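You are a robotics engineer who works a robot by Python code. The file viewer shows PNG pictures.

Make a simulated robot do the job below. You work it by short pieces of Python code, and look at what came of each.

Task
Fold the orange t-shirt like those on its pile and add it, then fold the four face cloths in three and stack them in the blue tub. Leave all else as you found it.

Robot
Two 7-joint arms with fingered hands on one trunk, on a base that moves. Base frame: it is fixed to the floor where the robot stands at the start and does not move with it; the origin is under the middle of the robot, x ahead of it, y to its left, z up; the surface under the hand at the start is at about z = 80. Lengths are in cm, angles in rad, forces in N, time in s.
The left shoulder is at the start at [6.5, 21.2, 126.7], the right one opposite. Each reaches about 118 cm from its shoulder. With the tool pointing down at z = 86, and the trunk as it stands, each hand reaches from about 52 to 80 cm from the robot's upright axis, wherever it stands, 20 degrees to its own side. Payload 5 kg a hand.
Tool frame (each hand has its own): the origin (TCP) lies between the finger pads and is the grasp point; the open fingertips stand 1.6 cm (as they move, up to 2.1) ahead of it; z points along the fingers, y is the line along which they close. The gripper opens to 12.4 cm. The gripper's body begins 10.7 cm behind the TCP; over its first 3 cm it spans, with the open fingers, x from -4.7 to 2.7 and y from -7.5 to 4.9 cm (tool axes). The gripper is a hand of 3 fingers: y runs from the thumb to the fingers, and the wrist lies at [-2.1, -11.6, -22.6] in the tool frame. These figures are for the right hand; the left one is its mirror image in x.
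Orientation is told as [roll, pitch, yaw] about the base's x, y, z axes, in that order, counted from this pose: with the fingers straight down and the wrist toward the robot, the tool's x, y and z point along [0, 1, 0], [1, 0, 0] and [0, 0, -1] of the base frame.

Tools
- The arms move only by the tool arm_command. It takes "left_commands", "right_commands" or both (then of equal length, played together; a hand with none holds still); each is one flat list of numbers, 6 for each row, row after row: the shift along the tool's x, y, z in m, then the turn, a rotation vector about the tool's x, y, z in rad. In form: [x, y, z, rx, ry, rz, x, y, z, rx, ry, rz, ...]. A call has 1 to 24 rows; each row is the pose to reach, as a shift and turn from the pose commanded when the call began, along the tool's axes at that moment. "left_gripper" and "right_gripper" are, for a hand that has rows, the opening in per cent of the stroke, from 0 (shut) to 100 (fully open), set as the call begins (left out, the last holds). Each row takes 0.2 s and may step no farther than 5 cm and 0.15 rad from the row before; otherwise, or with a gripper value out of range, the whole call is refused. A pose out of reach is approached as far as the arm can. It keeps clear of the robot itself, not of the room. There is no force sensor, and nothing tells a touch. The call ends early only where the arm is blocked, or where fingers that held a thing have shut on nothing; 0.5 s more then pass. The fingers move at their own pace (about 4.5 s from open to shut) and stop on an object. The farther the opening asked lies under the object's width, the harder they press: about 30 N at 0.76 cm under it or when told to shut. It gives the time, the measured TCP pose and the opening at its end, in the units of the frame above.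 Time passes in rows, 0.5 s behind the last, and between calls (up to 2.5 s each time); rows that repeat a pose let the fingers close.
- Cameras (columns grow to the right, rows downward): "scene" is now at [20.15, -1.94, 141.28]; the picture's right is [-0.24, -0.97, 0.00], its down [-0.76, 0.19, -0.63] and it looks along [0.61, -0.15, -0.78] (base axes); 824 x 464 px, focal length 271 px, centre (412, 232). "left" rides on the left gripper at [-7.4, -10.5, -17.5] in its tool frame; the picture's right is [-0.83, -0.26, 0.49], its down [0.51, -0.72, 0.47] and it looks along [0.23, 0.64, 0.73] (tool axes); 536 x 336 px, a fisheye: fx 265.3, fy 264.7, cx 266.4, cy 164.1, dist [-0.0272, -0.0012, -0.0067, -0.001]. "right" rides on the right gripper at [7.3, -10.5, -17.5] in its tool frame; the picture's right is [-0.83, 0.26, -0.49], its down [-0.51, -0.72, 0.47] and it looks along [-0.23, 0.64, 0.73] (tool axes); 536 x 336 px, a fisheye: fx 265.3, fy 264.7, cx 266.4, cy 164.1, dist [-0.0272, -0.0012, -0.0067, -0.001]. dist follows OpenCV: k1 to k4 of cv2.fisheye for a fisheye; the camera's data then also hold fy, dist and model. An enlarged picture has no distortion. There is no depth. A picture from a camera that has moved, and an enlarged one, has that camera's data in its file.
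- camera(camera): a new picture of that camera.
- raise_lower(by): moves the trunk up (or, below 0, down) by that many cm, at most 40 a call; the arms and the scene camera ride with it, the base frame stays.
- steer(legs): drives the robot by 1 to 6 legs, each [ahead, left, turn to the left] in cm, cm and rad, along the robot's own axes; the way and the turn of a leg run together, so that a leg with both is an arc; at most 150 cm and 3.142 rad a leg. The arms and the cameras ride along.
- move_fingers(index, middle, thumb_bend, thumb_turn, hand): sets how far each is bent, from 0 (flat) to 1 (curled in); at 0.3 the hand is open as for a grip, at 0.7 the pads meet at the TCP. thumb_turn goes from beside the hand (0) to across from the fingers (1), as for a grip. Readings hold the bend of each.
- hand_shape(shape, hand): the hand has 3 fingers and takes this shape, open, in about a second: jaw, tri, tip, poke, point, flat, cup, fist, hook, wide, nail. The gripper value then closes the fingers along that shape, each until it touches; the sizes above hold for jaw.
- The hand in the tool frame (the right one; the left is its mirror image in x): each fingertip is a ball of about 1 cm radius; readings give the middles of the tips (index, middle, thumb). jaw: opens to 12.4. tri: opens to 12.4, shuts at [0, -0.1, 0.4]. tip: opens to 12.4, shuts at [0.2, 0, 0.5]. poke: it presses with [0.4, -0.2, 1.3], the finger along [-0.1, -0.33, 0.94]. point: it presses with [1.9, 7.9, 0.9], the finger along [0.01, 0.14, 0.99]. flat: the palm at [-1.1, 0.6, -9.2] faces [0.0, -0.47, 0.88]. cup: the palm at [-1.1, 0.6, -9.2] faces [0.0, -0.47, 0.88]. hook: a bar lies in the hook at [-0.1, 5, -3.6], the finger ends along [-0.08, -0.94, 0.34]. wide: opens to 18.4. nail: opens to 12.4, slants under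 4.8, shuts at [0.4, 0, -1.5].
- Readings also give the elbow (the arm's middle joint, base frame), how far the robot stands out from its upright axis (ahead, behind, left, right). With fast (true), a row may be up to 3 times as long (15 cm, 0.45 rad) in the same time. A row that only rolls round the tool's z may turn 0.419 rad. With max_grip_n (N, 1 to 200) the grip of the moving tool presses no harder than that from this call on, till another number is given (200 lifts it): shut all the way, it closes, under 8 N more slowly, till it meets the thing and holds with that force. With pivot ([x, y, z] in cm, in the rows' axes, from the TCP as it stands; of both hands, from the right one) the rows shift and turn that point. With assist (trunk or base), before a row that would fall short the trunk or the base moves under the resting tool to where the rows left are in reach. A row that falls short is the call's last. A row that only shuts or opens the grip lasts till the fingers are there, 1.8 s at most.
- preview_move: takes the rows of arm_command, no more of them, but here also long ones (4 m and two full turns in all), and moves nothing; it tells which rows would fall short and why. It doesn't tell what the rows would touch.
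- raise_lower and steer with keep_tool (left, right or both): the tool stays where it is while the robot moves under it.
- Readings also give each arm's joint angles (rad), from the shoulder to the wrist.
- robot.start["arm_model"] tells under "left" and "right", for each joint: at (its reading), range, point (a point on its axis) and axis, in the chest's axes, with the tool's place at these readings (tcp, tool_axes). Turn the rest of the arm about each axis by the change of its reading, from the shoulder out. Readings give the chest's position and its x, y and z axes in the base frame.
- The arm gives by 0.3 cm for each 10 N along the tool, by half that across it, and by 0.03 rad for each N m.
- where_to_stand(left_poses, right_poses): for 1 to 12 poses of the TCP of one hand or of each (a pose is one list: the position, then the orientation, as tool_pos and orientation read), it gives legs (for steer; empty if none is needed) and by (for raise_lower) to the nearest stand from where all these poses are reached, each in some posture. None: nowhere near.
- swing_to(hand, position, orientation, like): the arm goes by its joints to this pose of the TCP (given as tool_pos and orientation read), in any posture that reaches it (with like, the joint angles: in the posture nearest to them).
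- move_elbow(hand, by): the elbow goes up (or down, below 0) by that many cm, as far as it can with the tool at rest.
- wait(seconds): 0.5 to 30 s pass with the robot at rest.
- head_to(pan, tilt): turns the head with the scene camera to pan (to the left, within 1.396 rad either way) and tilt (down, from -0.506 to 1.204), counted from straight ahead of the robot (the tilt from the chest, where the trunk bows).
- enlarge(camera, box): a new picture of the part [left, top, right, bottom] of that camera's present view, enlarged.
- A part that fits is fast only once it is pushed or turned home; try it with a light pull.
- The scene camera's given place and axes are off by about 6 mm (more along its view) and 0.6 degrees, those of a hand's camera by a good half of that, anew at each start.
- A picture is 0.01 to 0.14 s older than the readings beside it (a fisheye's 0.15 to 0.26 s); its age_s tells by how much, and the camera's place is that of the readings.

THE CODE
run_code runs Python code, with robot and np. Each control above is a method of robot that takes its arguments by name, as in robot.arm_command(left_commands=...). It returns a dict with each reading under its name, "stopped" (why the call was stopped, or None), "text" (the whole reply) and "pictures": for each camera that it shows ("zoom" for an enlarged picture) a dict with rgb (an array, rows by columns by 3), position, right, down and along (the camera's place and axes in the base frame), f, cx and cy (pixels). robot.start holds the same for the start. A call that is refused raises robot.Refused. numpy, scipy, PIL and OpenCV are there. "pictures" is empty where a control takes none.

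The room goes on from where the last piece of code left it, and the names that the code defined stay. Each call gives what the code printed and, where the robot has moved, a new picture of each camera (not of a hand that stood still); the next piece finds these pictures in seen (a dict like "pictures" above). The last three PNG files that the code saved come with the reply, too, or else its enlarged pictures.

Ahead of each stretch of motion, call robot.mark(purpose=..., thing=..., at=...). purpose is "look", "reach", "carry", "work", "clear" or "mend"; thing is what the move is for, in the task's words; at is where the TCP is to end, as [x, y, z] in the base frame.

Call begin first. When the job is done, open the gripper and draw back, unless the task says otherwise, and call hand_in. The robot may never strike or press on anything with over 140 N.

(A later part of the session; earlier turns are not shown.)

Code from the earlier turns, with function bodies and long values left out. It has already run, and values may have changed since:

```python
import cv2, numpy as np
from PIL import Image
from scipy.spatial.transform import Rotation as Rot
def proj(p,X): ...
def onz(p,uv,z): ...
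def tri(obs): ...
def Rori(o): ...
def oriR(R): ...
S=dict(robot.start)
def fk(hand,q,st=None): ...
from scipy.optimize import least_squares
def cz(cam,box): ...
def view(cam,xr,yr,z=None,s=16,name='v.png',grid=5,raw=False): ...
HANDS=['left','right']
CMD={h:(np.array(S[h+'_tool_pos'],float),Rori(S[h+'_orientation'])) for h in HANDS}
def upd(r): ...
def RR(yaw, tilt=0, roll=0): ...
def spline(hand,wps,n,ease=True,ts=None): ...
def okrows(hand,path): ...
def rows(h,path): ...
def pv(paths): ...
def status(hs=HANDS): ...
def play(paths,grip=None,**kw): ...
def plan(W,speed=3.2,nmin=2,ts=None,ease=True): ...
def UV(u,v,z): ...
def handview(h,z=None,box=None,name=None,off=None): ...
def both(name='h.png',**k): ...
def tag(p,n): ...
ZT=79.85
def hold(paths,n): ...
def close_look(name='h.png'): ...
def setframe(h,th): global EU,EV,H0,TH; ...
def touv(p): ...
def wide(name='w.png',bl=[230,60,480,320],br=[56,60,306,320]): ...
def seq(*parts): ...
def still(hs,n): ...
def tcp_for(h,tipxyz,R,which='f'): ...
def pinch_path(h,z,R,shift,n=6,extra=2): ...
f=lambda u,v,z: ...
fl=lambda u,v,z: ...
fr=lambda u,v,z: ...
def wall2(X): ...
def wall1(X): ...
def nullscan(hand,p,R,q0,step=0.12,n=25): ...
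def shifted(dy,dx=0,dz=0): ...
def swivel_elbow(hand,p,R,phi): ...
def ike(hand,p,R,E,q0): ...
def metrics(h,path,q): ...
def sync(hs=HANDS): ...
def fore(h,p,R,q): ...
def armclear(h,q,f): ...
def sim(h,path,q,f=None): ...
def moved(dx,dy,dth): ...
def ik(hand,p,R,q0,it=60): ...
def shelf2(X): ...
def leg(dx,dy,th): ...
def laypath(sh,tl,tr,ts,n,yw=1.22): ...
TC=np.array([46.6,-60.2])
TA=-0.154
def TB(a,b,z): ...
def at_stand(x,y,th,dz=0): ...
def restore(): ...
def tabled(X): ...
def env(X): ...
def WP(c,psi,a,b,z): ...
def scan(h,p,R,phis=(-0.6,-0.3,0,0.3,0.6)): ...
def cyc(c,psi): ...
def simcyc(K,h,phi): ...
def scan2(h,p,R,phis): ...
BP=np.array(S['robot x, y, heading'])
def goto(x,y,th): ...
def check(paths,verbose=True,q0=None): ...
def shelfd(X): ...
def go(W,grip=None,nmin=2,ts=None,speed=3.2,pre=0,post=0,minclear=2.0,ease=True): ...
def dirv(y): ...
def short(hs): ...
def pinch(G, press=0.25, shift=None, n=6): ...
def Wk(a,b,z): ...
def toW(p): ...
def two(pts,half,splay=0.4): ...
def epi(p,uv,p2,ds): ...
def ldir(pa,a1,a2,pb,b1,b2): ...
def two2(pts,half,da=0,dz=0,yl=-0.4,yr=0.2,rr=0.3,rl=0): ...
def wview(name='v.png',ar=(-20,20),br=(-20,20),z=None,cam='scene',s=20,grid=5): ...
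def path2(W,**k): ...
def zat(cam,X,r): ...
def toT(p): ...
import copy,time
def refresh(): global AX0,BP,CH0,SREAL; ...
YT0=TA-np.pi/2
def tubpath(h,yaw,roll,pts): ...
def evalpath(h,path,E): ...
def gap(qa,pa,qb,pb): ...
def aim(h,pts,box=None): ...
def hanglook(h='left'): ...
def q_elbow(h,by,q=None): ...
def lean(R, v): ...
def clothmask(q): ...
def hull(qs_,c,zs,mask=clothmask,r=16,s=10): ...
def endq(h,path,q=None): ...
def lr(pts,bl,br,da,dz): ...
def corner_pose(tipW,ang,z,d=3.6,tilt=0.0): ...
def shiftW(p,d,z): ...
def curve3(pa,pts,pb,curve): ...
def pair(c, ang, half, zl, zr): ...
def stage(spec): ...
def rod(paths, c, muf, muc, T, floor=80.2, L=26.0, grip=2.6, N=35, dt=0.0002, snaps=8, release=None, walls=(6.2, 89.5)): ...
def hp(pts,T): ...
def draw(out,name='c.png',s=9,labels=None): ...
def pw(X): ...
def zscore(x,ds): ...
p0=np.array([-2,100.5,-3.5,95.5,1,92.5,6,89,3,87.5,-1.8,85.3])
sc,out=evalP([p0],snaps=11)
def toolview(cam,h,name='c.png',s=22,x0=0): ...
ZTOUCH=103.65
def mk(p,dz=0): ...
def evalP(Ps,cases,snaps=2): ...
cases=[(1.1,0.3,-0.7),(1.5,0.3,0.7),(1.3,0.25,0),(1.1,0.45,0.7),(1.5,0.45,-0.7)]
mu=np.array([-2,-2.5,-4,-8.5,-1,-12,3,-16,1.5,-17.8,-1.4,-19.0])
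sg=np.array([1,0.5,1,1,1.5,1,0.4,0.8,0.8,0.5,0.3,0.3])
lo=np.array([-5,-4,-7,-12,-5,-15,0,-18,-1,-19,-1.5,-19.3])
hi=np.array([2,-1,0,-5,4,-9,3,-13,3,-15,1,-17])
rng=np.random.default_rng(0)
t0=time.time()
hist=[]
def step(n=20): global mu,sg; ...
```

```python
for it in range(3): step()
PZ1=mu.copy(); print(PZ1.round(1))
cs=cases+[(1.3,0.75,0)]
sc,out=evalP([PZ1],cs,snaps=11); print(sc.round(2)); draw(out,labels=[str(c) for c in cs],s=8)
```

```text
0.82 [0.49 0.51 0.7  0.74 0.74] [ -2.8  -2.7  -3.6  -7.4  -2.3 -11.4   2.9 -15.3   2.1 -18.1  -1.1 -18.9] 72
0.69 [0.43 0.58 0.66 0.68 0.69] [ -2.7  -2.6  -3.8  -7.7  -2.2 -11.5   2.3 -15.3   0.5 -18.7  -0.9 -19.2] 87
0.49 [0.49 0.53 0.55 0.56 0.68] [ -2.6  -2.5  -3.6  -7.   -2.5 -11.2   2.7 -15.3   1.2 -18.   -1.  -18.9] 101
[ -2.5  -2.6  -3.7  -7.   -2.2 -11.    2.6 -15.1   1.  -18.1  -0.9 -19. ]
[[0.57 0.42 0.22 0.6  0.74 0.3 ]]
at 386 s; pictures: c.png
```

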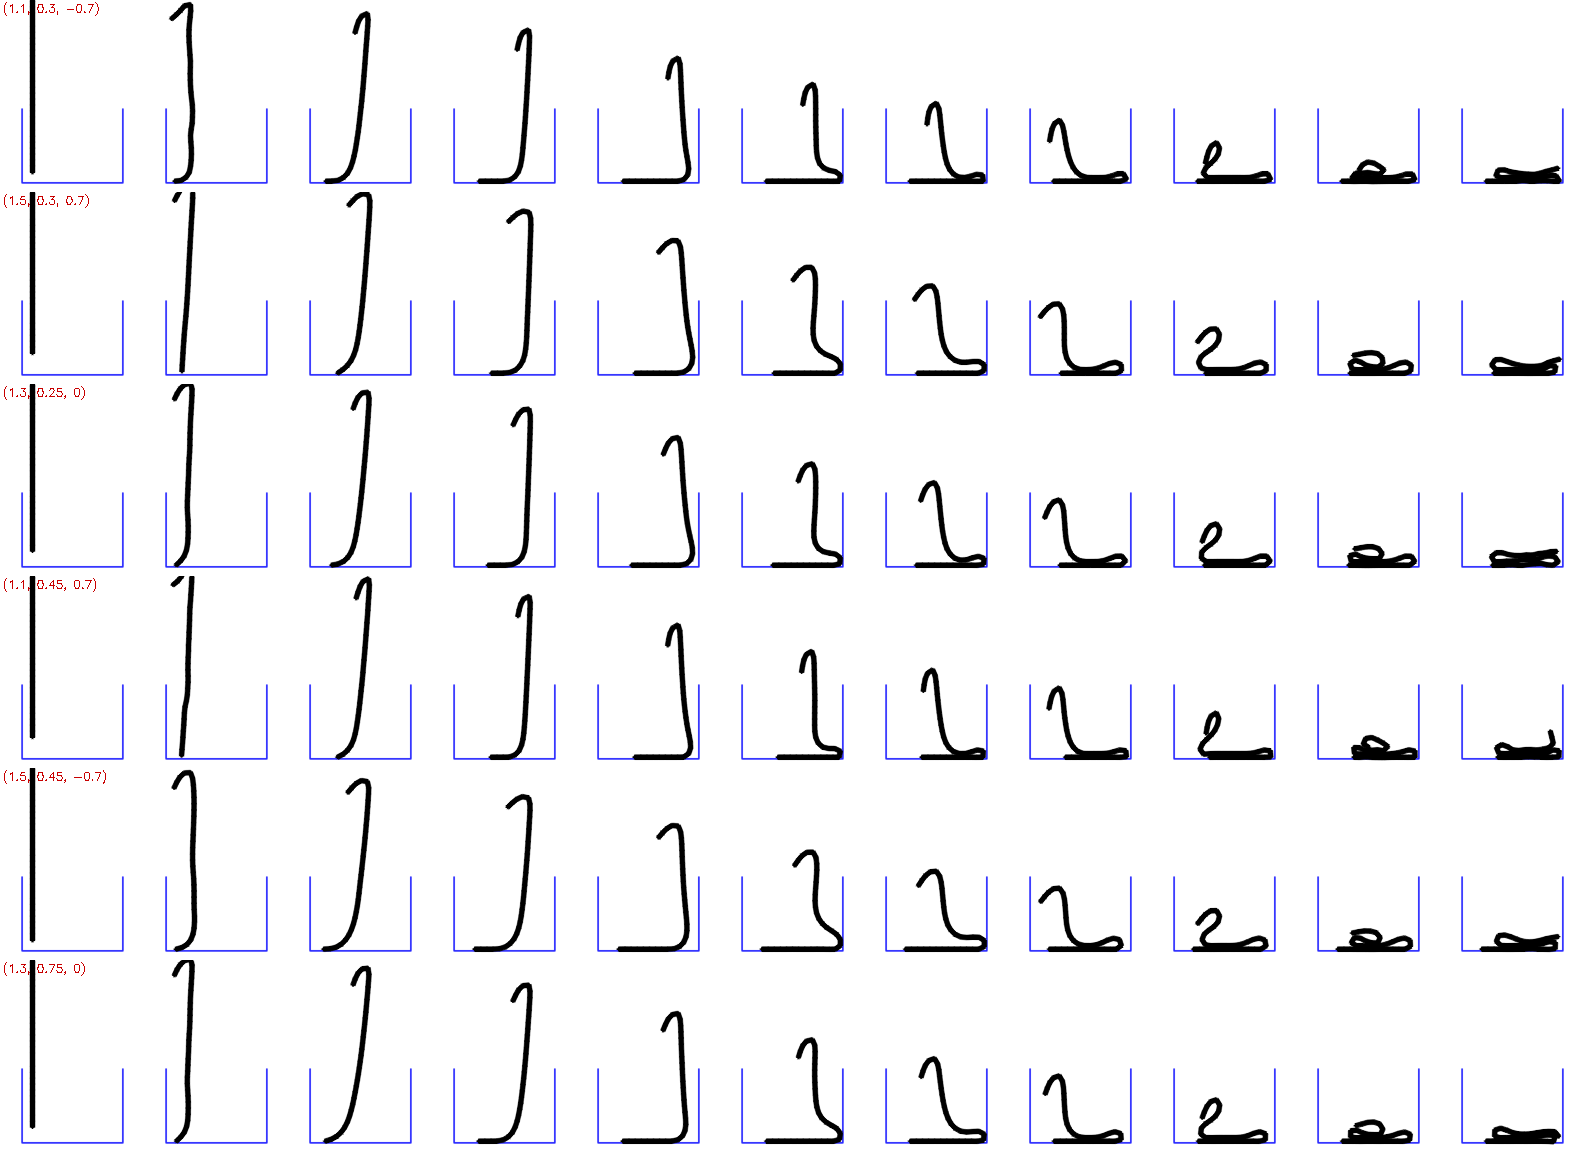

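```python
refresh()
def ride(x,y,th,Q,n=10):
    out={h:{'shL':99,'shR':99,'tab':99,'wall':99} for h in Q}
    v=leg(x-BP[0],y-BP[1],th-BP[2]); 
    for s in np.linspace(0,1,n):
        a=v[2]*s; M=np.array([[np.sin(a),-(1-np.cos(a))],[1-np.cos(a),np.sin(a)]])/v[2] if abs(v[2])>1e-3 else np.eye(2)*s
        d=Rot.from_euler('z',BP[2]).as_matrix()[:2,:2]@M@np.array(v[:2]); moved(d[0],d[1],a)
        for h,q in Q.items():
            p,R,P,A=fk(h,q); hand=[(p+R@np.array([0,1,-9]),5),(p,3),(P[6],5)]
            for k,f in (('shL',shelfd),('shR',shelf2),('tab',tabled),('wall',wall1),('wall',wall2)):
                out[h][k]=round(min([out[h][k],armclear(h,q,f)]+[f(X)-r_ for X,r_ in hand]),1)
    for h,q in Q.items(): print(h,{k:float(v_) for k,v_ in out[h].items()},'end tcp',fk(h,q)[0].round(1),'elbow',fk(h,q)[2][3].round(1))
    restore()
for by in (0,-15,-22,-28):
    q=q_elbow('left',by); print(by,q,fk('left',q)[2][3]); ride(19,26,-1.2,{'left':q})
ride(19,26,-1.2,{'right':np.array(S['right_joint angles'])})
```

```text
0 [ 1.16  1.01 -0.84  2.3   0.64 -1.28  0.97] [ 53.76  63.32 117.89]
left {'shL': -5.4, 'shR': 36.7, 'tab': 28.5, 'wall': 13.7} end tcp [ 59.4 -28.2 113. ] elbow [ 85.1  22.9 117.9]
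-15 [ 0.82  0.68 -0.36  2.3   0.55 -1.52  0.62] [ 50.    54.03 102.9 ]
left {'shL': 3.9, 'shR': 36.7, 'tab': 15.9, 'wall': 22.5} end tcp [ 59.4 -28.2 113. ] elbow [ 75.6  19.6 102.9]
-22 [ 0.74  0.42 -0.17  2.3   0.44 -1.66  0.37] [46.7  44.57 95.96]
left {'shL': 9.1, 'shR': 36.7, 'tab': 9.0, 'wall': 23.6} end tcp [ 59.4 -28.2 113. ] elbow [66.4 15.8 96. ]
-28 [ 0.71  0.14 -0.01  2.3   0.29 -1.77  0.07] [42.83 32.59 92.18]
left {'shL': 9.1, 'shR': 36.7, 'tab': 5.2, 'wall': 23.6} end tcp [ 59.4 -28.2 113. ] elbow [54.8 10.8 92.2]
right {'shL': 27.5, 'shR': 8.6, 'tab': 14.5, 'wall': 27.6} end tcp [ 42.1 -36.  113. ] elbow [ -6.5 -21.4 103. ]
at 386 s; pictures: none, as the robot has not moved
```

```python
def tubW(pts,half=9.9,a0=0,dzr=0,yl=-0.15,rl=-0.12,yr=-0.12,rr=0.08,db=0):
    return {'left':[(TB(a0+half,b,z),RR(YT0+yl,t,rl)) for b,z,t in pts],'right':[(TB(a0-half,b+db,z+dzr),RR(YT0+yr,t,rr)) for b,z,t in pts]}
ZP=[(5,114.5,0.35),(5,104,0.3),(-2.5,100.5,0.25),(-3.7,96,0.2),(-2.2,92,0.1),(2.6,88,-0.1),(1,85,0.05),(-0.9,84,0.12)]
keep=dict(CMD); qL=q_elbow('left',-22)
for stand in ((19,26,-1.2),(21,27,-1.2),(21,27,-1.3)):
  for by in (-6,-10,-13):
    qR=q_elbow('right',by); e0=fk('right',qR)[2][3]
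    at_stand(*stand); CMD['left']=fk('left',qL)[:2]; CMD['right']=fk('right',qR)[:2]
    pp=plan(tubW(ZP,a0=1.2)); print(stand,by,e0.round(),len(pp['left'])); 
    check(pp if by==-10 else {'right':pp['right']},q0={'left':qL,'right':qR}); restore(); CMD.update(keep)
```

```text
(19, 26, -1.2) -6 [ 27. -26.  97.] 28
right err 0.001 shL 61.6 shR 5.9 tab 9.0 wall 10.7 q [ 0.81 -0.06 -0.21  1.36 -0.47 -1.32  0.87] elbow [13.84 -9.36 94.32]
(19, 26, -1.2) -10 [ 28. -14.  93.] 28
left err 0.001 shL 15.6 shR 30.5 tab 9.5 wall 10.8 q [ 1.24  0.06 -0.39  0.63  0.88 -0.95 -0.64] elbow [ 56.59  -7.72 108.96]
right err 0.001 shL 61.3 shR 6.1 tab 8.5 wall 10.7 q [ 0.81 -0.07 -0.19  1.36 -0.48 -1.32  0.86] elbow [14.44 -8.97 94.28]
arm gap 2.8
(19, 26, -1.2) -13 [29. -9. 93.] 28
right err 0.001 shL 60.7 shR 6.4 tab 9.8 wall 10.7 q [ 0.8  -0.1  -0.15  1.36 -0.51 -1.3   0.83] elbow [15.54 -8.29 94.27]
(21, 27, -1.2) -6 [ 27. -26.  97.] 28
right err 0.001 shL 62.1 shR 5.7 tab 9.1 wall 10.7 q [ 0.82  0.01 -0.25  1.37 -0.4  -1.33  0.9 ] elbow [13.18 -9.79 94.43]
(21, 27, -1.2) -10 [ 28. -14.  93.] 28
left err 0.000 shL 13.7 shR 30.6 tab 9.5 wall 10.8 q [ 1.25  0.03 -0.4   0.6   0.87 -0.93 -0.63] elbow [ 57.42  -7.61 109.61]
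right err 0.001 shL 61.9 shR 5.8 tab 9.2 wall 10.7 q [ 0.82  0.   -0.24  1.37 -0.41 -1.33  0.89] elbow [13.48 -9.59 94.38]
arm gap 2.6
(21, 27, -1.2) -13 [29. -9. 93.] 28
right err 0.001 shL 60.3 shR 6.6 tab 10.0 wall 10.7 q [ 0.8  -0.08 -0.13  1.37 -0.49 -1.29  0.8 ] elbow [16.64 -7.67 94.17]
(21, 27, -1.3) -6 [ 27. -26.  97.] 27
right err 0.001 shL 62.2 shR 5.7 tab 9.5 wall 10.7 q [ 0.87 -0.04 -0.35  1.29 -0.39 -1.31  0.92] elbow [12.71 -9.73 95.82]
(21, 27, -1.3) -10 [ 28. -14.  93.] 27
left err 0.001 shL 15.3 shR 29.2 tab 9.5 wall 10.8 q [ 1.17  0.15 -0.35  0.77  0.84 -0.98 -0.55] elbow [ 58.72  -7.11 106.37]
right err 0.001 shL 61.8 shR 5.9 tab 9.7 wall 10.7 q [ 0.86 -0.07 -0.32  1.29 -0.41 -1.3   0.9 ] elbow [13.61 -9.15 95.67]
arm gap 2.7
(21, 27, -1.3) -13 [29. -9. 93.] 27
right err 0.001 shL 60.7 shR 6.5 tab 10.8 wall 10.7 q [ 0.84 -0.12 -0.24  1.29 -0.47 -1.28  0.84] elbow [15.57 -7.94 95.5 ]
at 386 s; pictures: none, as the robot has not moved
```

```python
robot.mark(purpose='carry',thing='grey face cloth',at=list(TB(-9,5,113)))
r=robot.move_elbow(hand='left',by=-21); upd(r); print(r['stopped'],S['left_elbow'])
r=robot.move_elbow(hand='right',by=-6); upd(r); print(r['stopped'],S['right_elbow'])
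refresh(); ride(20,25,-1.23,{h:np.array(S[h+'_joint angles']) for h in HANDS})
```

```text
None [47.49, 46.9, 97.22]
None [27.11, -27.29, 97.51]
left {'shL': 9.0, 'shR': 35.2, 'tab': 10.3, 'wall': 23.3} end tcp [ 58.9 -30.4 113. ] elbow [69.5 14.3 97.3]
right {'shL': 27.5, 'shR': 14.8, 'tab': 9.1, 'wall': 27.5} end tcp [ 41.3 -37.7 113. ] elbow [ -0.8 -17.3  97.6]
at 389 s; pictures: scene
```

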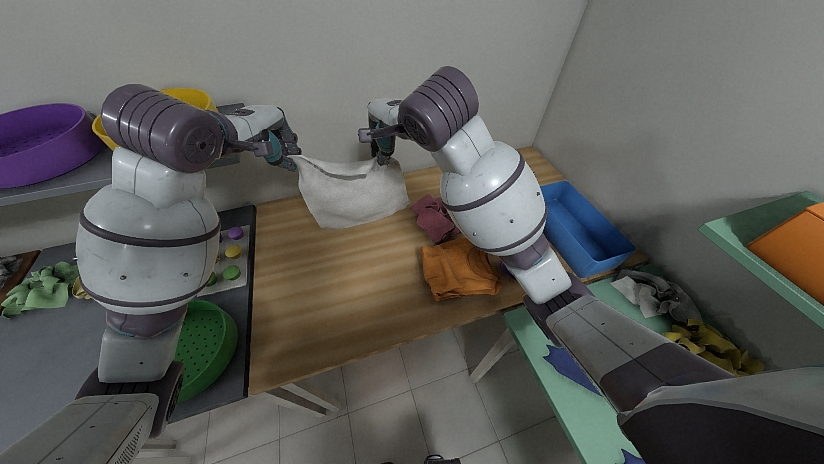

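```python
r=goto(20,25,-1.23); short(HANDS); print(S['chest position'])
r=robot.camera(camera='scene'); Image.fromarray(r['pictures']['scene']['rgb']).resize((1648,928),Image.LANCZOS).save('a.png')
```

```text
None [20.38, 25.15, -1.224]
left [ 59.06 -30.01 113.01] lag 0.00 open 0.0 tips y [0.67, 0.11, -0.86] z [112.81 112.63 112.48] elbow [69.6, 14.79, 97.19]
right [ 41.52 -37.38 113.01] lag 0.00 open 0.0 tips y [0.66, 0.91, -1.09] z [112.82 112.56 112.3 ] elbow [-0.6, -17.0, 97.58]
[20.96, 23.42, 134.21]
at 392 s; pictures: scene, right, left, a.png
```

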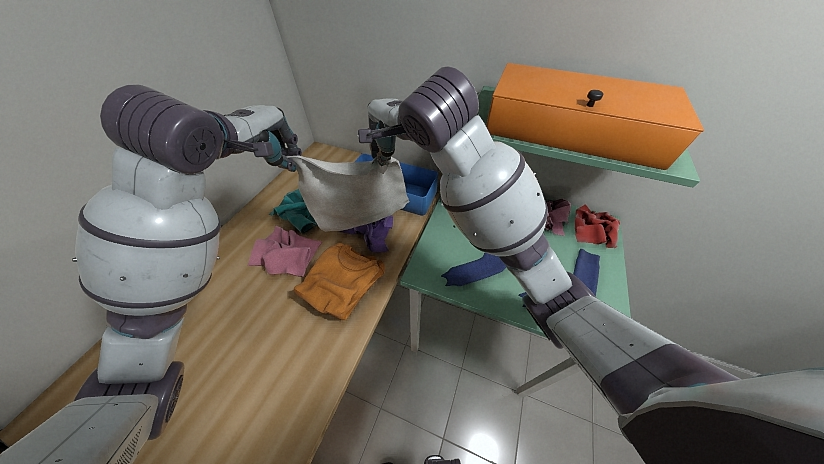

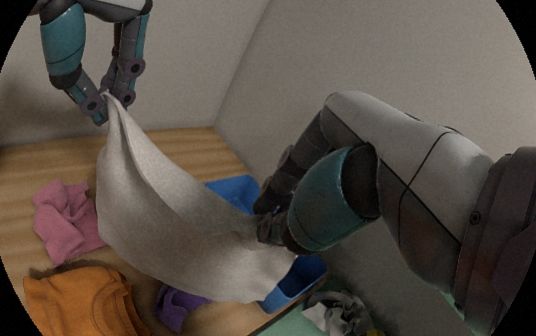

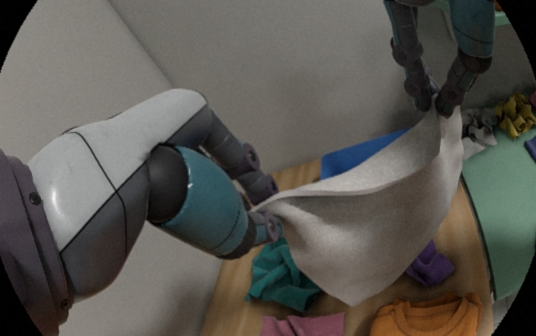

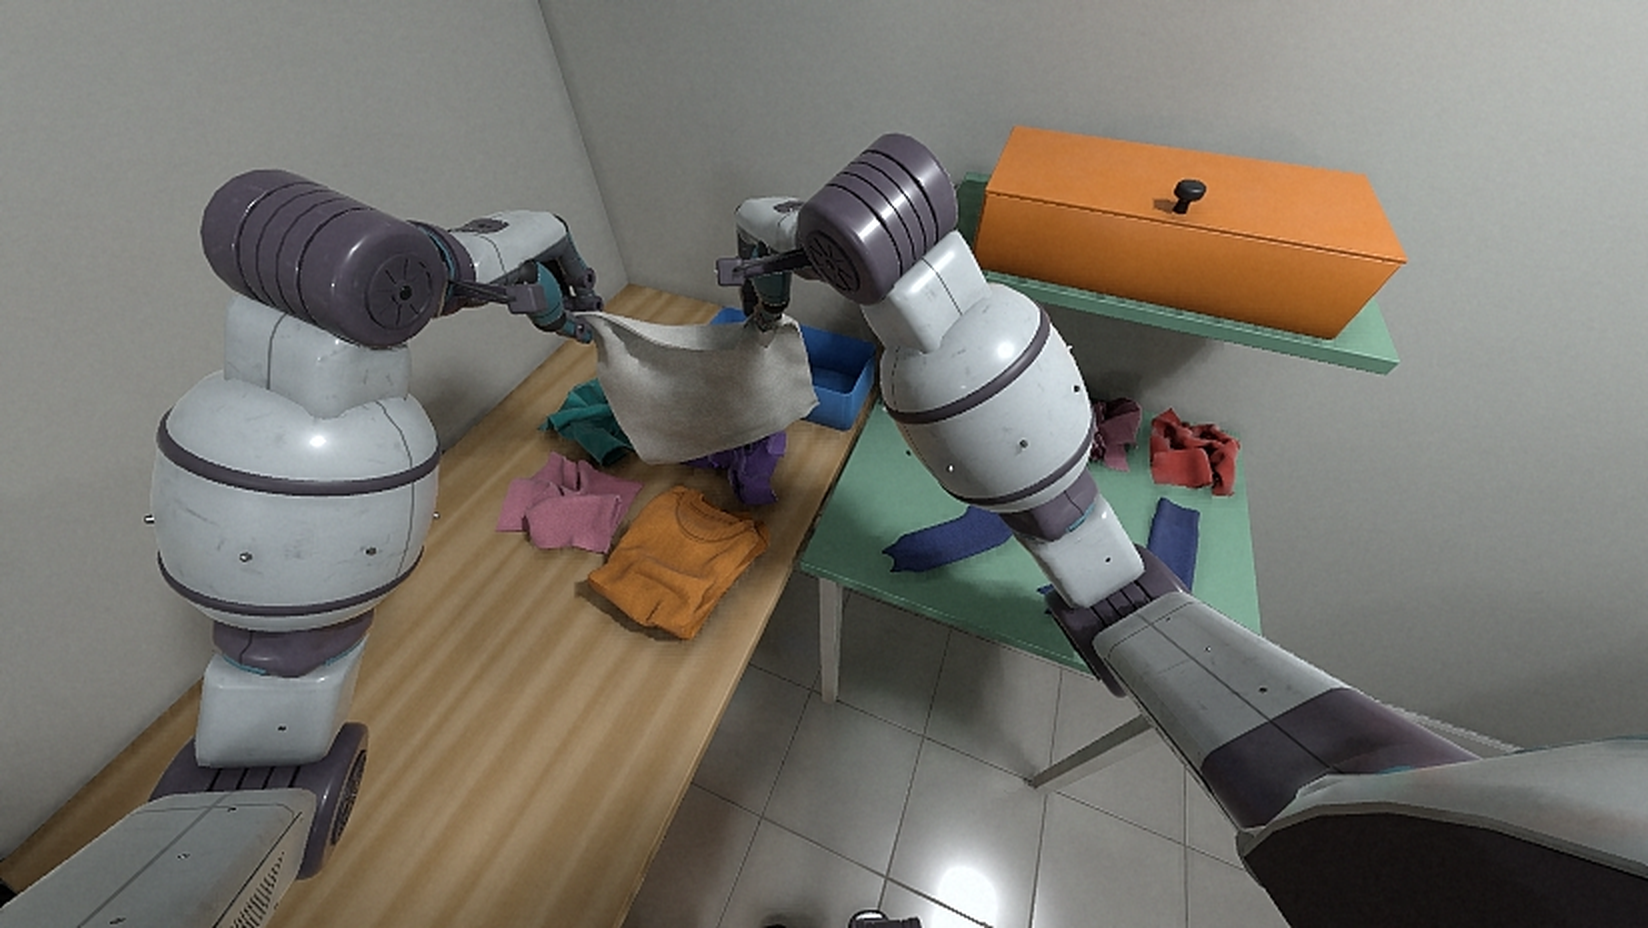

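```python
def tubov(q,extra=()):
    im=np.ascontiguousarray(q['rgb']).copy()
    for z,(ha,hb),c in ((89.5,(14.95,6.85),(255,255,0)),):
        P=[TB(a,b,z) for a,b in ((ha,hb),(ha,-hb),(-ha,-hb),(-ha,hb),(ha,hb))]
        pts=np.vstack([np.linspace(P[i],P[i+1],12) for i in range(4)]); cv2.polylines(im,[(proj(q,pts)*16).astype(np.int32)],False,c,1,16,4)
    for X in extra: uv=proj(q,np.array(X,float)); cv2.drawMarker(im,(int(uv[0]),int(uv[1])),(255,0,0),0,12,1)
    return im
def tublook(ov=True,r=(52,75,75),c=None):
    c=TB(0,0,86) if c is None else c
    qs=zat('scene',c,r[0]); ql=zat('left',c,r[1]); qr=zat('right',c,r[2]); f=tubov if ov else (lambda q:q['rgb'])
    Image.fromarray(f(qs)).save('a.png'); Image.fromarray(np.hstack([f(ql),f(qr)])).save('b.png'); return qs,ql,qr
qs,ql,qr=tublook()
```

```text
at 394 s; pictures: a.png, b.png
```

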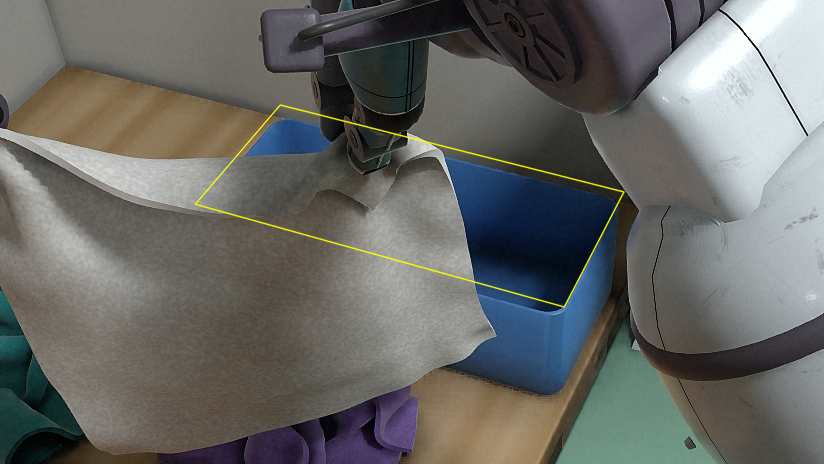

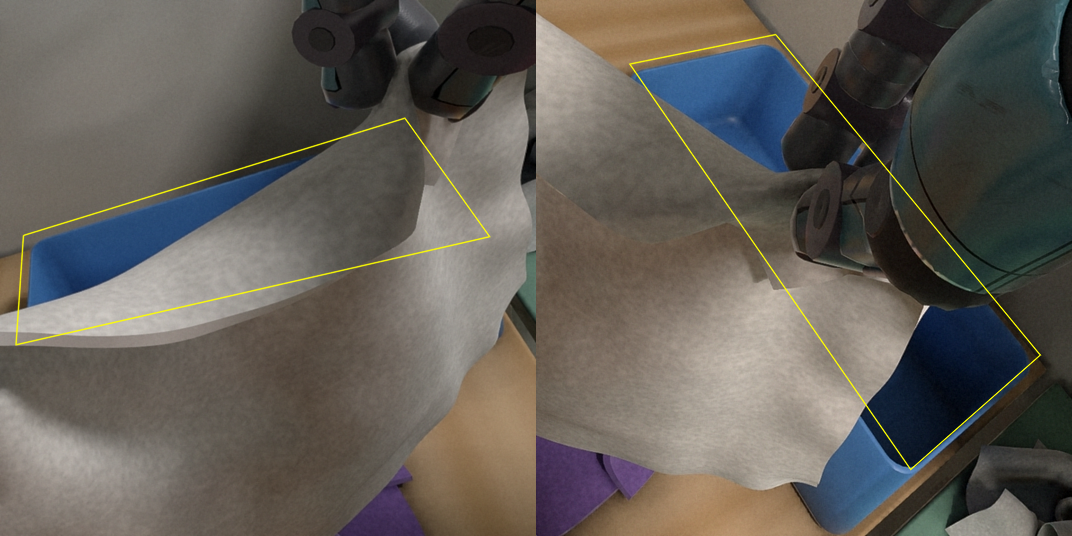

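```python
obs=[(qs,'far',[(290,119),(470,162),(600,193)]),(qs,'near',[(490,298),(545,314)]),(qs,'right',[(612,222),(572,301)]),(qs,'left',[(250,150)]),
 (ql,'far',[(60,236),(290,161)]),(ql,'left',[(29,270),(28,300)]),
 (qr,'left',[(104,73),(224,45)]),(qr,'far',[(254,62),(479,333)]),(qr,'right',[(484,372),(389,462)]),(qr,'near',[(326,421),(352,462)])]
def res(x):
    c=x[:2]; t1=dirv(x[2]); t2=dirv(x[2]+np.pi/2); r=[]
    for q,side,pts in obs:
        for uv in pts:
            d=onz(q,uv,x[3])[:2]-c; r.append({'far':d@t2+x[5],'near':d@t2-x[5],'left':d@t1-x[4],'right':d@t1+x[4]}[side])
    return np.array(r)
s=least_squares(res,[*TC,TA,89.5,15,6.85]); print(s.x,s.fun.round(1))
x=s.x; print('bottom near',[ (onz(qs,uv,ZT)[:2]-x[:2])@dirv(x[2]+np.pi/2) for uv in((450,370),(530,393))])
```

```text
[ 46.45 -59.84  -0.13  88.7   14.84   7.09] [ 0.1  0.1  0.1 -0.   0.1 -0.1  0.1  0.2  0.4  0.  -0.2 -0.2  0.1  0.  -0.5 -0.2 -0.  -0.  -0.1  0. ]
bottom near [np.float64(7.0977824896295685), np.float64(7.1633423504029095)]
at 394 s; pictures: none, as the robot has not moved
```

```python
TC=x[:2].copy(); TA=float(x[2]); T1=dirv(TA); T2=dirv(TA+np.pi/2); YT0=TA-np.pi/2; ZRIM=88.7
def tubov(q,extra=()):
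    im=np.ascontiguousarray(q['rgb']).copy(); ha,hb=14.85,7.1
    P=[TB(a,b,ZRIM) for a,b in ((ha,hb),(ha,-hb),(-ha,-hb),(-ha,hb),(ha,hb))]
    pts=np.vstack([np.linspace(P[i],P[i+1],12) for i in range(4)]); cv2.polylines(im,[(proj(q,pts)*16).astype(np.int32)],False,(255,255,0),1,16,4); return im
W=tubW([(4.5,114,0.35)],half=9.75,a0=1.3,dzr=-2.0)
r=go(W,minclear=4,post=2,speed=2.4); short(HANDS)
qs,ql,qr=tublook(ov=False,r=(62,95,105),c=TB(0,4,96))
```

```text
left err 0.001 shL 12.7 shR 30.2 tab 10.5 wall 20.9 q [ 1.17  0.29 -0.34  1.44  0.9  -1.25 -0.2 ] elbow [ 66.1   -2.95 107.26]
right err 0.001 shL 63.8 shR 10.1 tab 9.2 wall 20.4 q [ 0.97  0.03 -0.44  1.8  -0.47 -1.75  0.79] elbow [ 12.89 -16.61  98.91]
arm gap 3.3
left [ 58.01 -56.79 114.07] lag 0.07 open 0.0 tips y [0.6, 0.11, -0.86] z [113.92 113.6  113.47] elbow [66.31, -2.91, 107.31]
right [ 38.75 -54.21 112.01] lag 0.01 open 0.0 tips y [0.64, 0.91, -1.1] z [111.77 111.7  111.18] elbow [7.68, -20.9, 101.81]
at 397 s; pictures: scene, right, left, a.png, b.png
```

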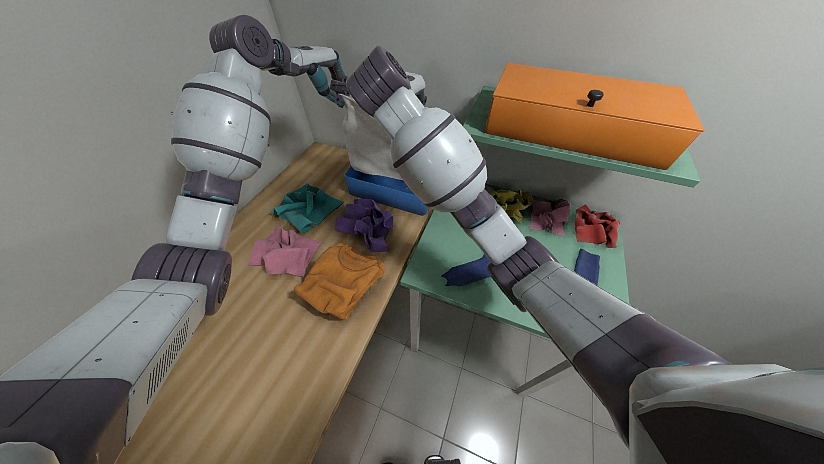

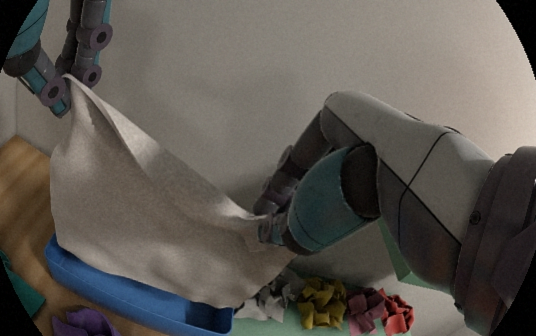

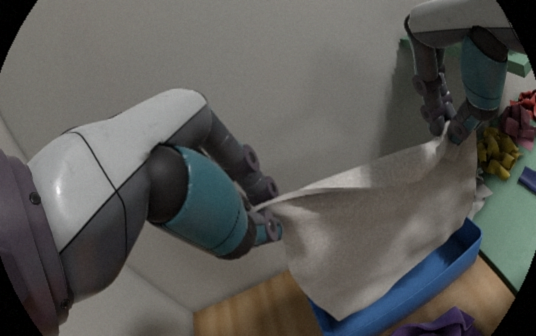

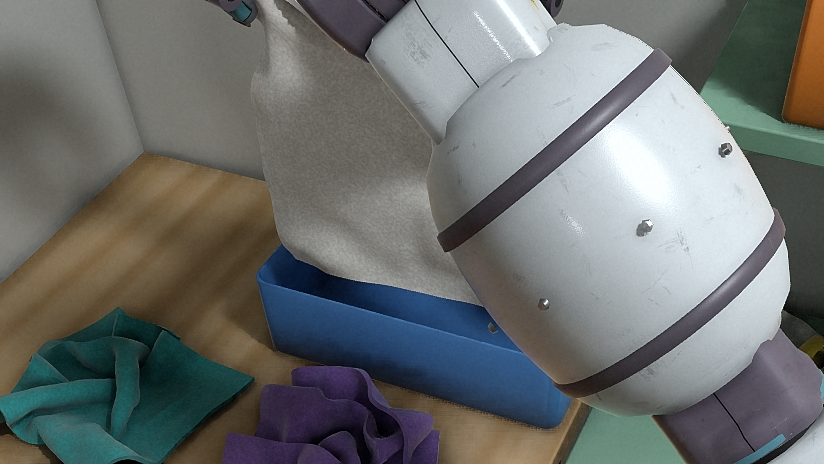

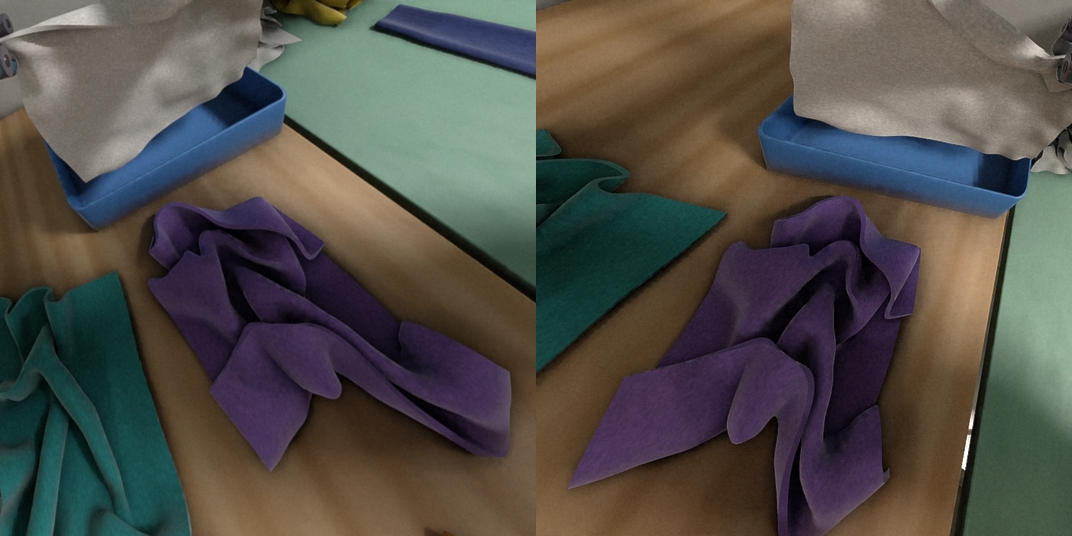

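```python
def pt(X): return np.r_[toT(X),X[2]].round(1)
ql=cz('left',[290,150,500,336]); qr=cz('right',[30,160,290,336]); qs=cz('scene',[335,130,440,220])
Image.fromarray(qs['rgb']).save('a.png'); Image.fromarray(np.hstack([ql['rgb'],qr['rgb']])).save('b.png')
print(armclear('right',np.array(S['right_joint angles']),shelf2),S['right_joint angles'],S['left_joint angles'])
```

```text
11.54941498247251 [1.058, 0.173, -0.59, 1.803, -0.302, -1.819, 0.956] [1.175, 0.291, -0.34, 1.44, 0.897, -1.253, -0.192]
at 398 s; pictures: a.png, b.png
```

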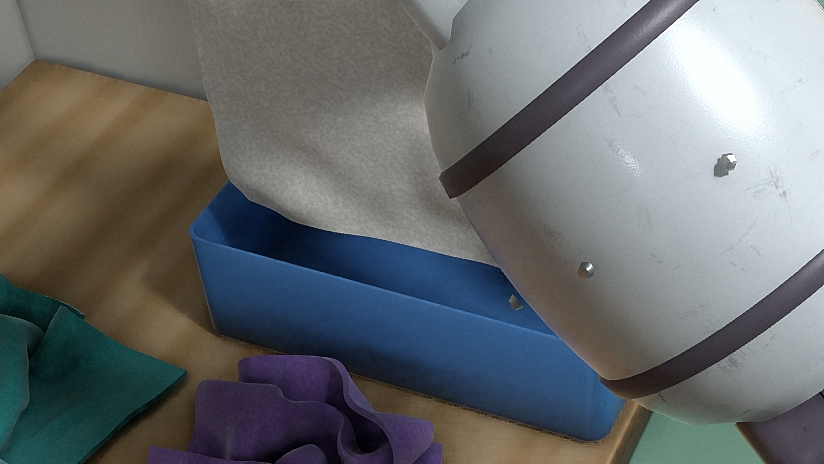

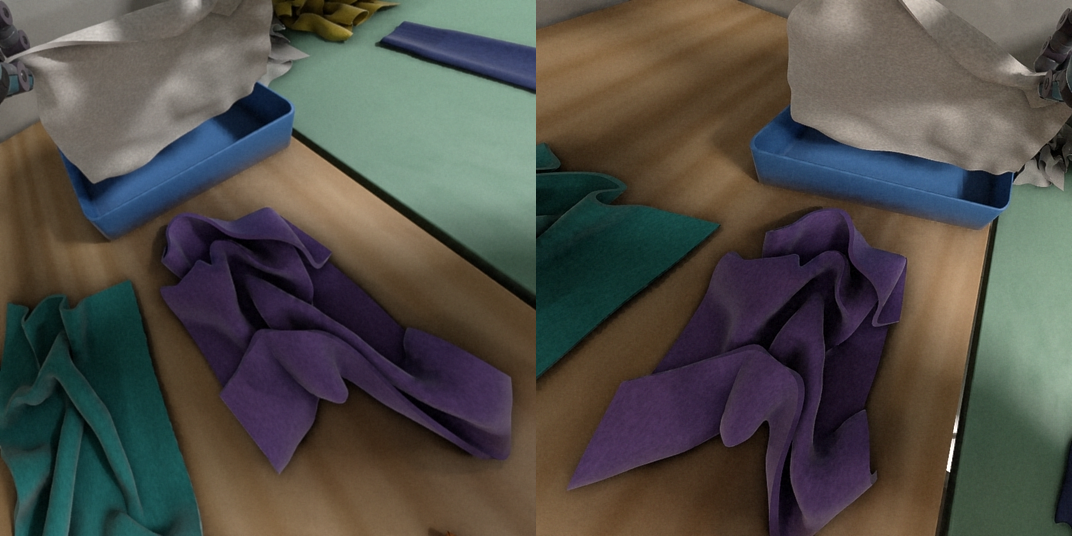

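```python
l1=cz('left',[310,275,370,330]); r1=cz('right',[35,215,95,275]); l2=cz('left',[440,185,500,245]); r2=cz('right',[205,272,265,328])
Image.fromarray(np.hstack([l1['rgb'],r1['rgb']])).save('a.png'); Image.fromarray(np.hstack([l2['rgb'],r2['rgb']])).save('b.png')
```

```text
at 398 s; pictures: a.png, b.png
```

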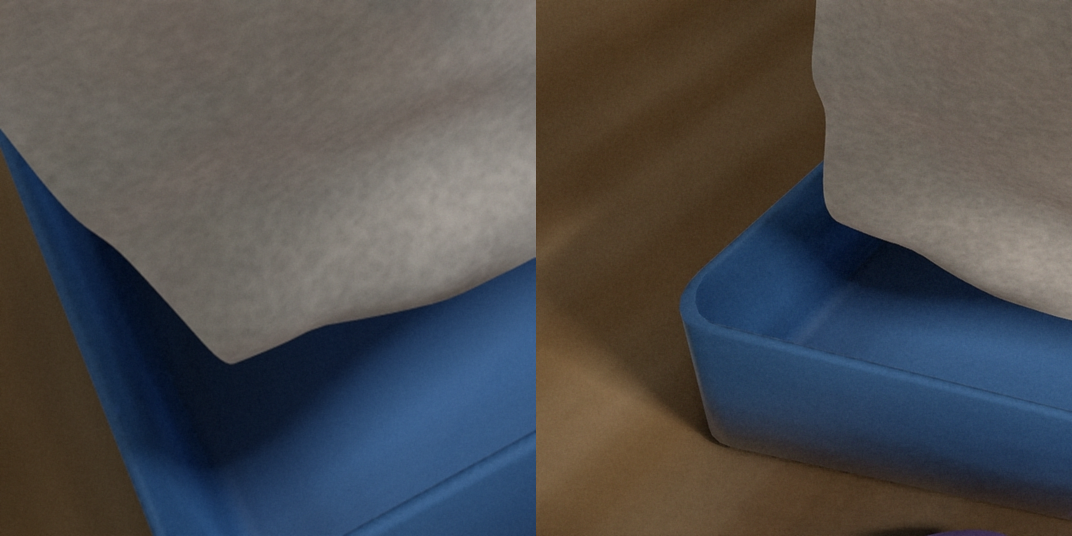

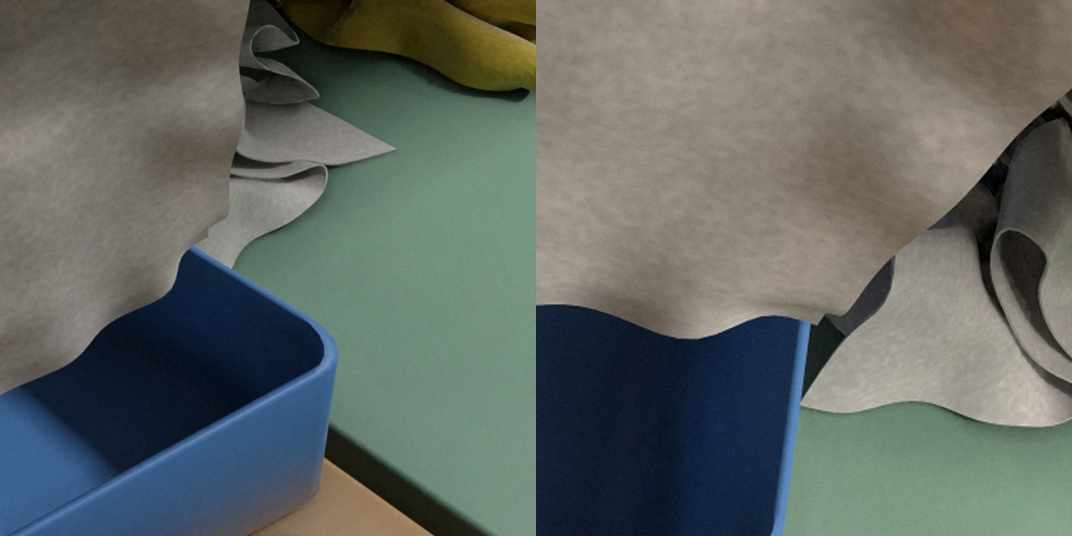

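```python
X,e=tri([(l1,(231,363)),(r1,(296,220))]); print('LB',pt(X),e)
X,e=tri([(l2,(226,215)),(r2,(309,315))]); print('RB',pt(X),e)
X,e=tri([(l2,(168,292)),(r2,(156,338))]); print('bump',pt(X),e)
X,e=tri([(l1,(450,298)),(r1,(490,305))]); print('b2',pt(X),e)
print('tub corner',[pt(tri(o)[0]) for o in ([(l2,(337,355)),(cz('right',[205,272,265,336]),(0,0))],)][:0], pt(onz(l2,(337,355),ZRIM)),pt(onz(r1,(144,300),ZRIM)),pt(onz(r2,(272,330),ZRIM)),pt(onz(l1,(80,350),ZRIM)))
print([pt(S[h+'_tool_pos']) for h in HANDS])
```

```text
LB [10.9  5.9 94.9] [0.01, 0.01]
RB [-13.2   5.3  95.3] [0.04, 0.04]
bump [-11.4   5.1  92.8] [0.0, 0.0]
b2 [ 6.7  4.  88.6] [0.02, 0.02]
tub corner [] [-15.1   7.2  88.7] [14.7  6.1 88.7] [-15.2   2.5  88.7] [14.3  1.4 88.7]
[array([ 11.1,   4.6, 114.1]), array([ -8.4,   4.6, 112. ])]
at 398 s; pictures: 796_zoom.png
```

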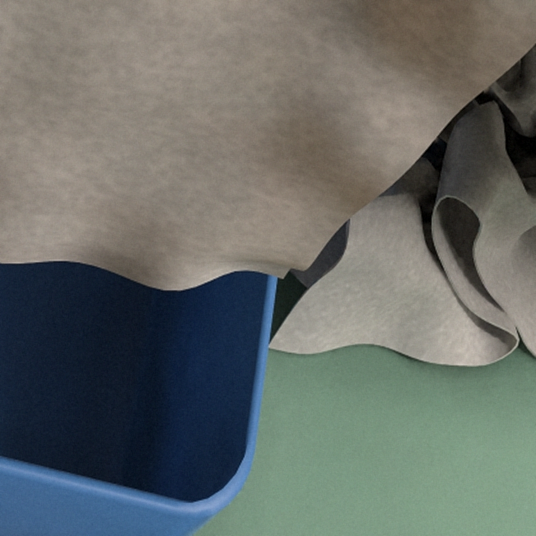

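```python
sc_curve=[(215,140),(222,165),(230,180),(250,198),(275,210),(300,223),(345,233),(400,242),(450,256),(497,266)]
E=curve3(l1,[(110,245),(231,363),(330,325),(450,298),(530,258)],qs,sc_curve); print([pt(x) for x in E])
E=curve3(r1,[(288,130),(296,220),(380,250),(490,305)],qs,sc_curve); print([pt(x) for x in E])
E=curve3(l2,[(0,392),(110,322),(168,292),(190,248),(226,215),(243,120)],r2,[(0,303),(50,308),(110,330),(156,338),(200,325),(240,316),(280,324),(309,315),(360,255),(440,190),(530,95)]); print([pt(x) for x in E])
```

```text
(110, 245) [ 59.25 -64.89  83.05] [0.01, 0.01] [289. 217.]
(231, 363) [ 58.12 -57.34  90.76] [0.01, 0.01] [252. 199.]
(330, 325) [ 56.03 -57.    90.23] [0.0, 0.0] [281. 213.]
(450, 298) [ 53.84 -55.83  90.67] [0.02, 0.02] [306. 224.]
(530, 258) [ 52.1  -55.47  90.82] [0.02, 0.02] [330. 230.]
[array([13.4, -3.3, 83.1]), array([11.2,  4. , 90.8]), array([ 9.1,  4.1, 90.2]), array([ 6.8,  5. , 90.7]), array([ 5. ,  5.1, 90.8])]
(288, 130) [ 61.64 -61.26  89.43] [0.0, 0.0] [225. 171.]
(296, 220) [ 58.87 -56.87  92.15] [0.01, 0.01] [235. 184.]
(380, 250) [ 56.94 -57.2   90.41] [0.02, 0.02] [269. 207.]
(490, 305) [ 53.34 -55.84  90.59] [0.01, 0.01] [314. 226.]
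[array([15.3,  0.6, 89.4]), array([11.9,  4.6, 92.1]), array([10. ,  4. , 90.4]), array([ 6.3,  4.9, 90.6])]
(0, 392) [ 31.44 -63.51  69.04] [0.12, 0.12] [  0. 303.]
(110, 322) [ 32.13 -57.47  82.71] [0.0, 0.0] [144. 336.]
(168, 292) [ 36.16 -53.09  93.29] [0.01, 0.01] [149. 337.]
(190, 248) [ 32.66 -54.55  90.86] [0.0, 0.0] [273. 323.]
(226, 215) [ 33.92 -52.97  95.14] [0.01, 0.01] [312. 311.]
(243, 120) [ 34.49 -52.44 100.23] [0.01, 0.01] [422. 205.]
[array([-14.4,  -5.6,  69. ]), array([-14.5,   0.5,  82.7]), array([-11.1,   5.3,  93.3]), array([-14.4,   3.4,  90.9]), array([-13.3,   5.2,  95.1]), array([-12.8,   5.8, 100.2])]
at 398 s; pictures: none, as the robot has not moved
```

```python
def zW(rows_,half=9.75,yl=-0.15,yr=-0.12,rr=0.08):
    # rows: a0,b,z,tilt,dzr,dbr,roll_left
    return {'left':[(TB(a+half,b,z),RR(YT0+yl,t,rl)) for a,b,z,t,dz,db,rl in rows_],'right':[(TB(a-half,b+db,z+dz),RR(YT0+yr,t,rr)) for a,b,z,t,dz,db,rl in rows_]}
W=zW([(2.6,4.8,112,0.35,-2,0,-0.12),(2.6,4.9,104.5,0.33,-2,0,-0.12),(2.5,-2.5,100.9,0.28,-2,0,-0.12),(2.2,-3.7,96.5,0.22,-2,0,-0.12)])
robot.mark(purpose='work',thing='grey face cloth',at=list(TB(-9,0.4,84.5)))
r=go(W,minclear=4,speed=1.5,ts=[1,3.2,7.2,9]); short(HANDS); print(armclear('right',np.array(S['right_joint angles']),shelf2),S['right_joint angles'])
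def inlook(r=62):
    qs=cz('scene',[338,140,442,220]); ql=zat('left',TB(2,1,84),r); qr=zat('right',TB(-2,1,84),r+10)
    Image.fromarray(qs['rgb']).save('a.png'); Image.fromarray(np.hstack([ql['rgb'],qr['rgb']])).save('b.png'); return qs,ql,qr
qs,ql,qr=inlook(100)
```

```text
left err 0.001 shL 19.2 shR 31.3 tab 16.7 wall 11.6 q [ 1.23  0.15 -0.41  0.93  0.88 -1.04 -0.44] elbow [ 60.74  -7.59 108.82]
right err 0.001 shL 63.3 shR 5.4 tab 8.5 wall 11.1 q [ 0.94  0.09 -0.43  1.45 -0.33 -1.46  0.95] elbow [  9.88 -16.24  97.79]
arm gap 3.2
left [ 57.9  -65.07  96.45] lag -0.05 open 0.0 tips y [0.6, 0.11, -0.86] z [96.21 95.94 95.95] elbow [60.8, -7.5, 108.69]
right [ 38.6  -62.54  94.5 ] lag -0.00 open 0.0 tips y [0.64, 0.91, -1.1] z [94.17 94.06 93.78] elbow [5.5, -19.77, 100.29]
4.0261522195365025 [1.009, 0.211, -0.613, 1.454, -0.183, -1.494, 1.101]
at 402 s; pictures: scene, right, left, a.png, b.png
```

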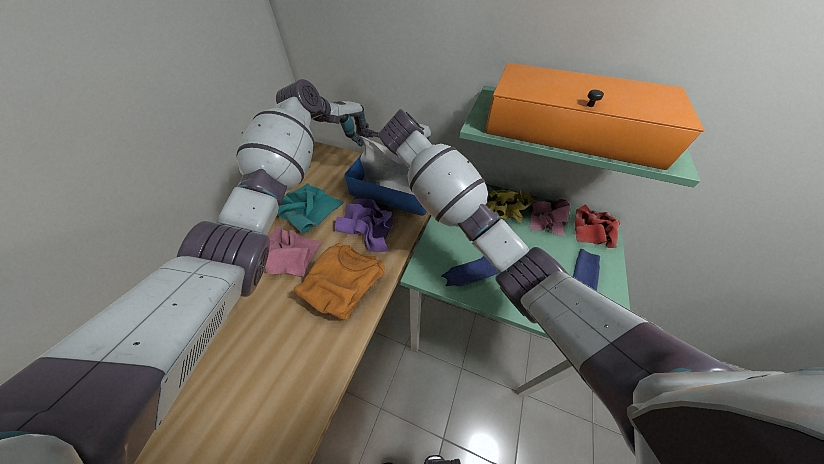

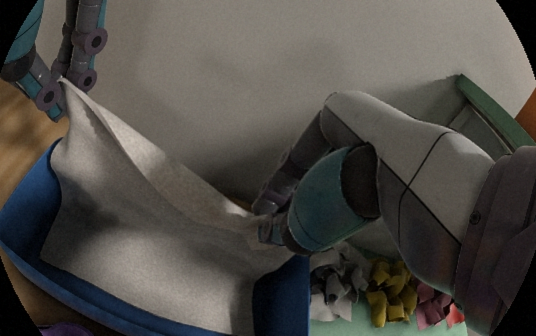

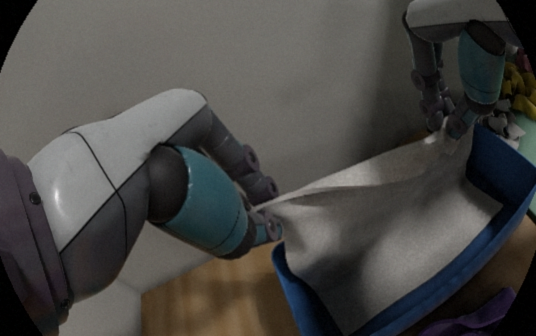

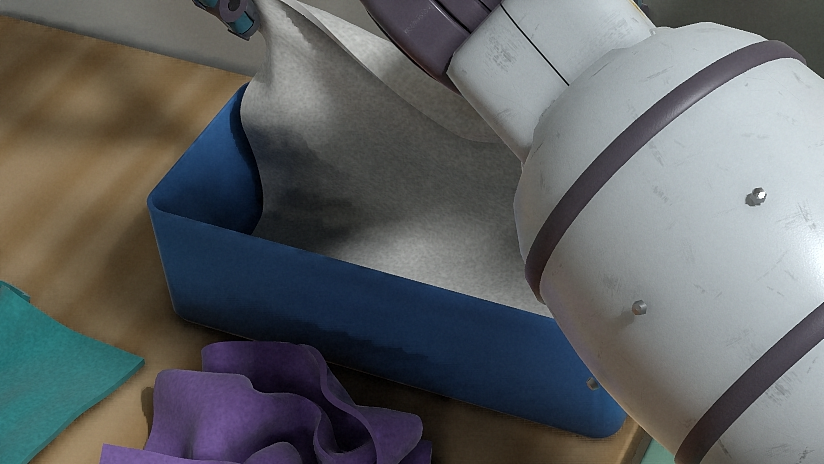

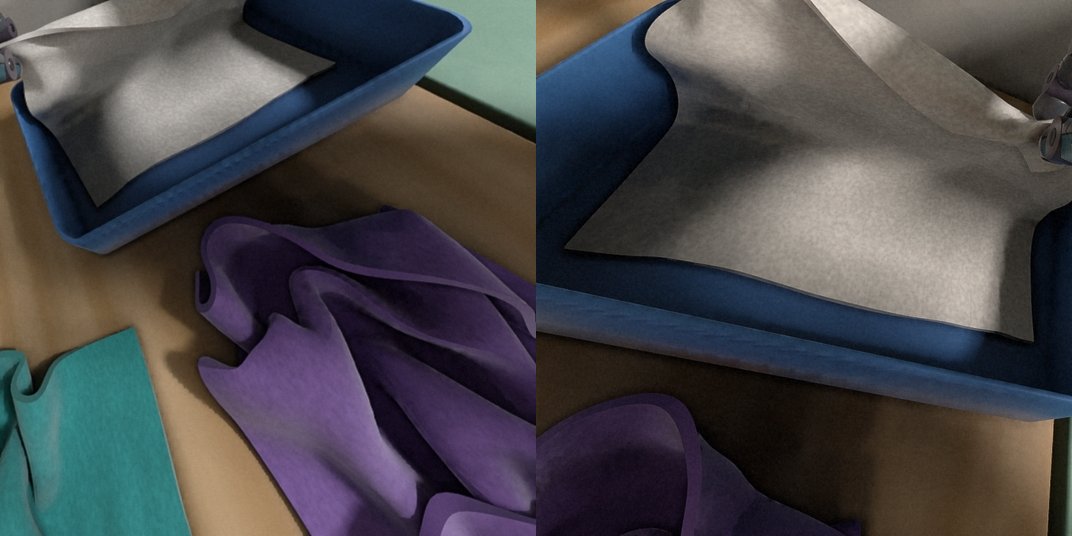

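```python
for o in ([(ql,(98,206)),(qr,(30,248))],[(ql,(335,63)),(qr,(497,342))]):
    X,e=tri(o); print(pt(X),e,[pt(onz(q_,uv,80.6)) for q_,uv in o])
rows2=[(1.8,-2.2,92.5,0.1,-1.8,0,-0.1),(1.2,2.6,88.4,-0.12,-1.4,0,-0.06),(0.9,1,85.4,0.0,-0.4,0.6,-0.05),(0.8,-0.9,84.5,0.1,0,1.2,-0.05)]
W=zW(rows2); pp=plan(W,speed=1.3); check(pp); print(pv(pp))
q=np.array(S['right_joint angles'])
for p,R in pp['right']:
    q,e=ik('right',p,R,q); print(pt(p),round(armclear('right',q,shelf2),1),q[5].round(2),end=' | ')
```

```text
[11.8  4.2 82.3] [0.04, 0.04] [array([12. ,  3.8, 80.6]), array([12.6,  3.9, 80.6])]
[-12.2   4.1  83.1] [0.09, 0.09] [array([-14.1,   3.5,  80.6]), array([-13.4,   3.7,  80.6])]
left err 0.001 shL 24.9 shR 31.8 tab 16.2 wall 11.6 q [ 1.15  0.14 -0.49  0.88  0.79 -0.97 -0.42] elbow [ 59.31  -5.74 105.28]
right err 0.001 shL 71.2 shR 3.7 tab 8.4 wall 11.1 q [ 0.9   0.21 -0.6   1.44 -0.14 -1.45  1.13] elbow [  4.11 -16.02  96.71]
arm gap 1.5
every row is in reach
[-7.6 -3.5 93.8] 3.9 -1.5 | [-7.7 -3.3 92.9] 3.8 -1.5 | [-7.8 -2.9 91.9] 3.7 -1.5 | [-7.9 -2.2 90.7] 3.7 -1.51 | [-8.1 -1.  89.6] 3.9 -1.53 | [-8.3  0.8 88.6] 4.4 -1.57 | [-8.5  2.3 87.6] 4.5 -1.6 | [-8.6  2.5 86.5] 4.9 -1.59 | [-8.8  2.  85.4] 6.1 -1.54 | [-8.9  1.5 84.9] 6.9 -1.51 | [-8.9  1.  84.7] 7.4 -1.48 | [-8.9  0.6 84.5] 7.7 -1.46 | [-8.9  0.3 84.5] 8.0 -1.45 |
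at 402 s; pictures: scene
```

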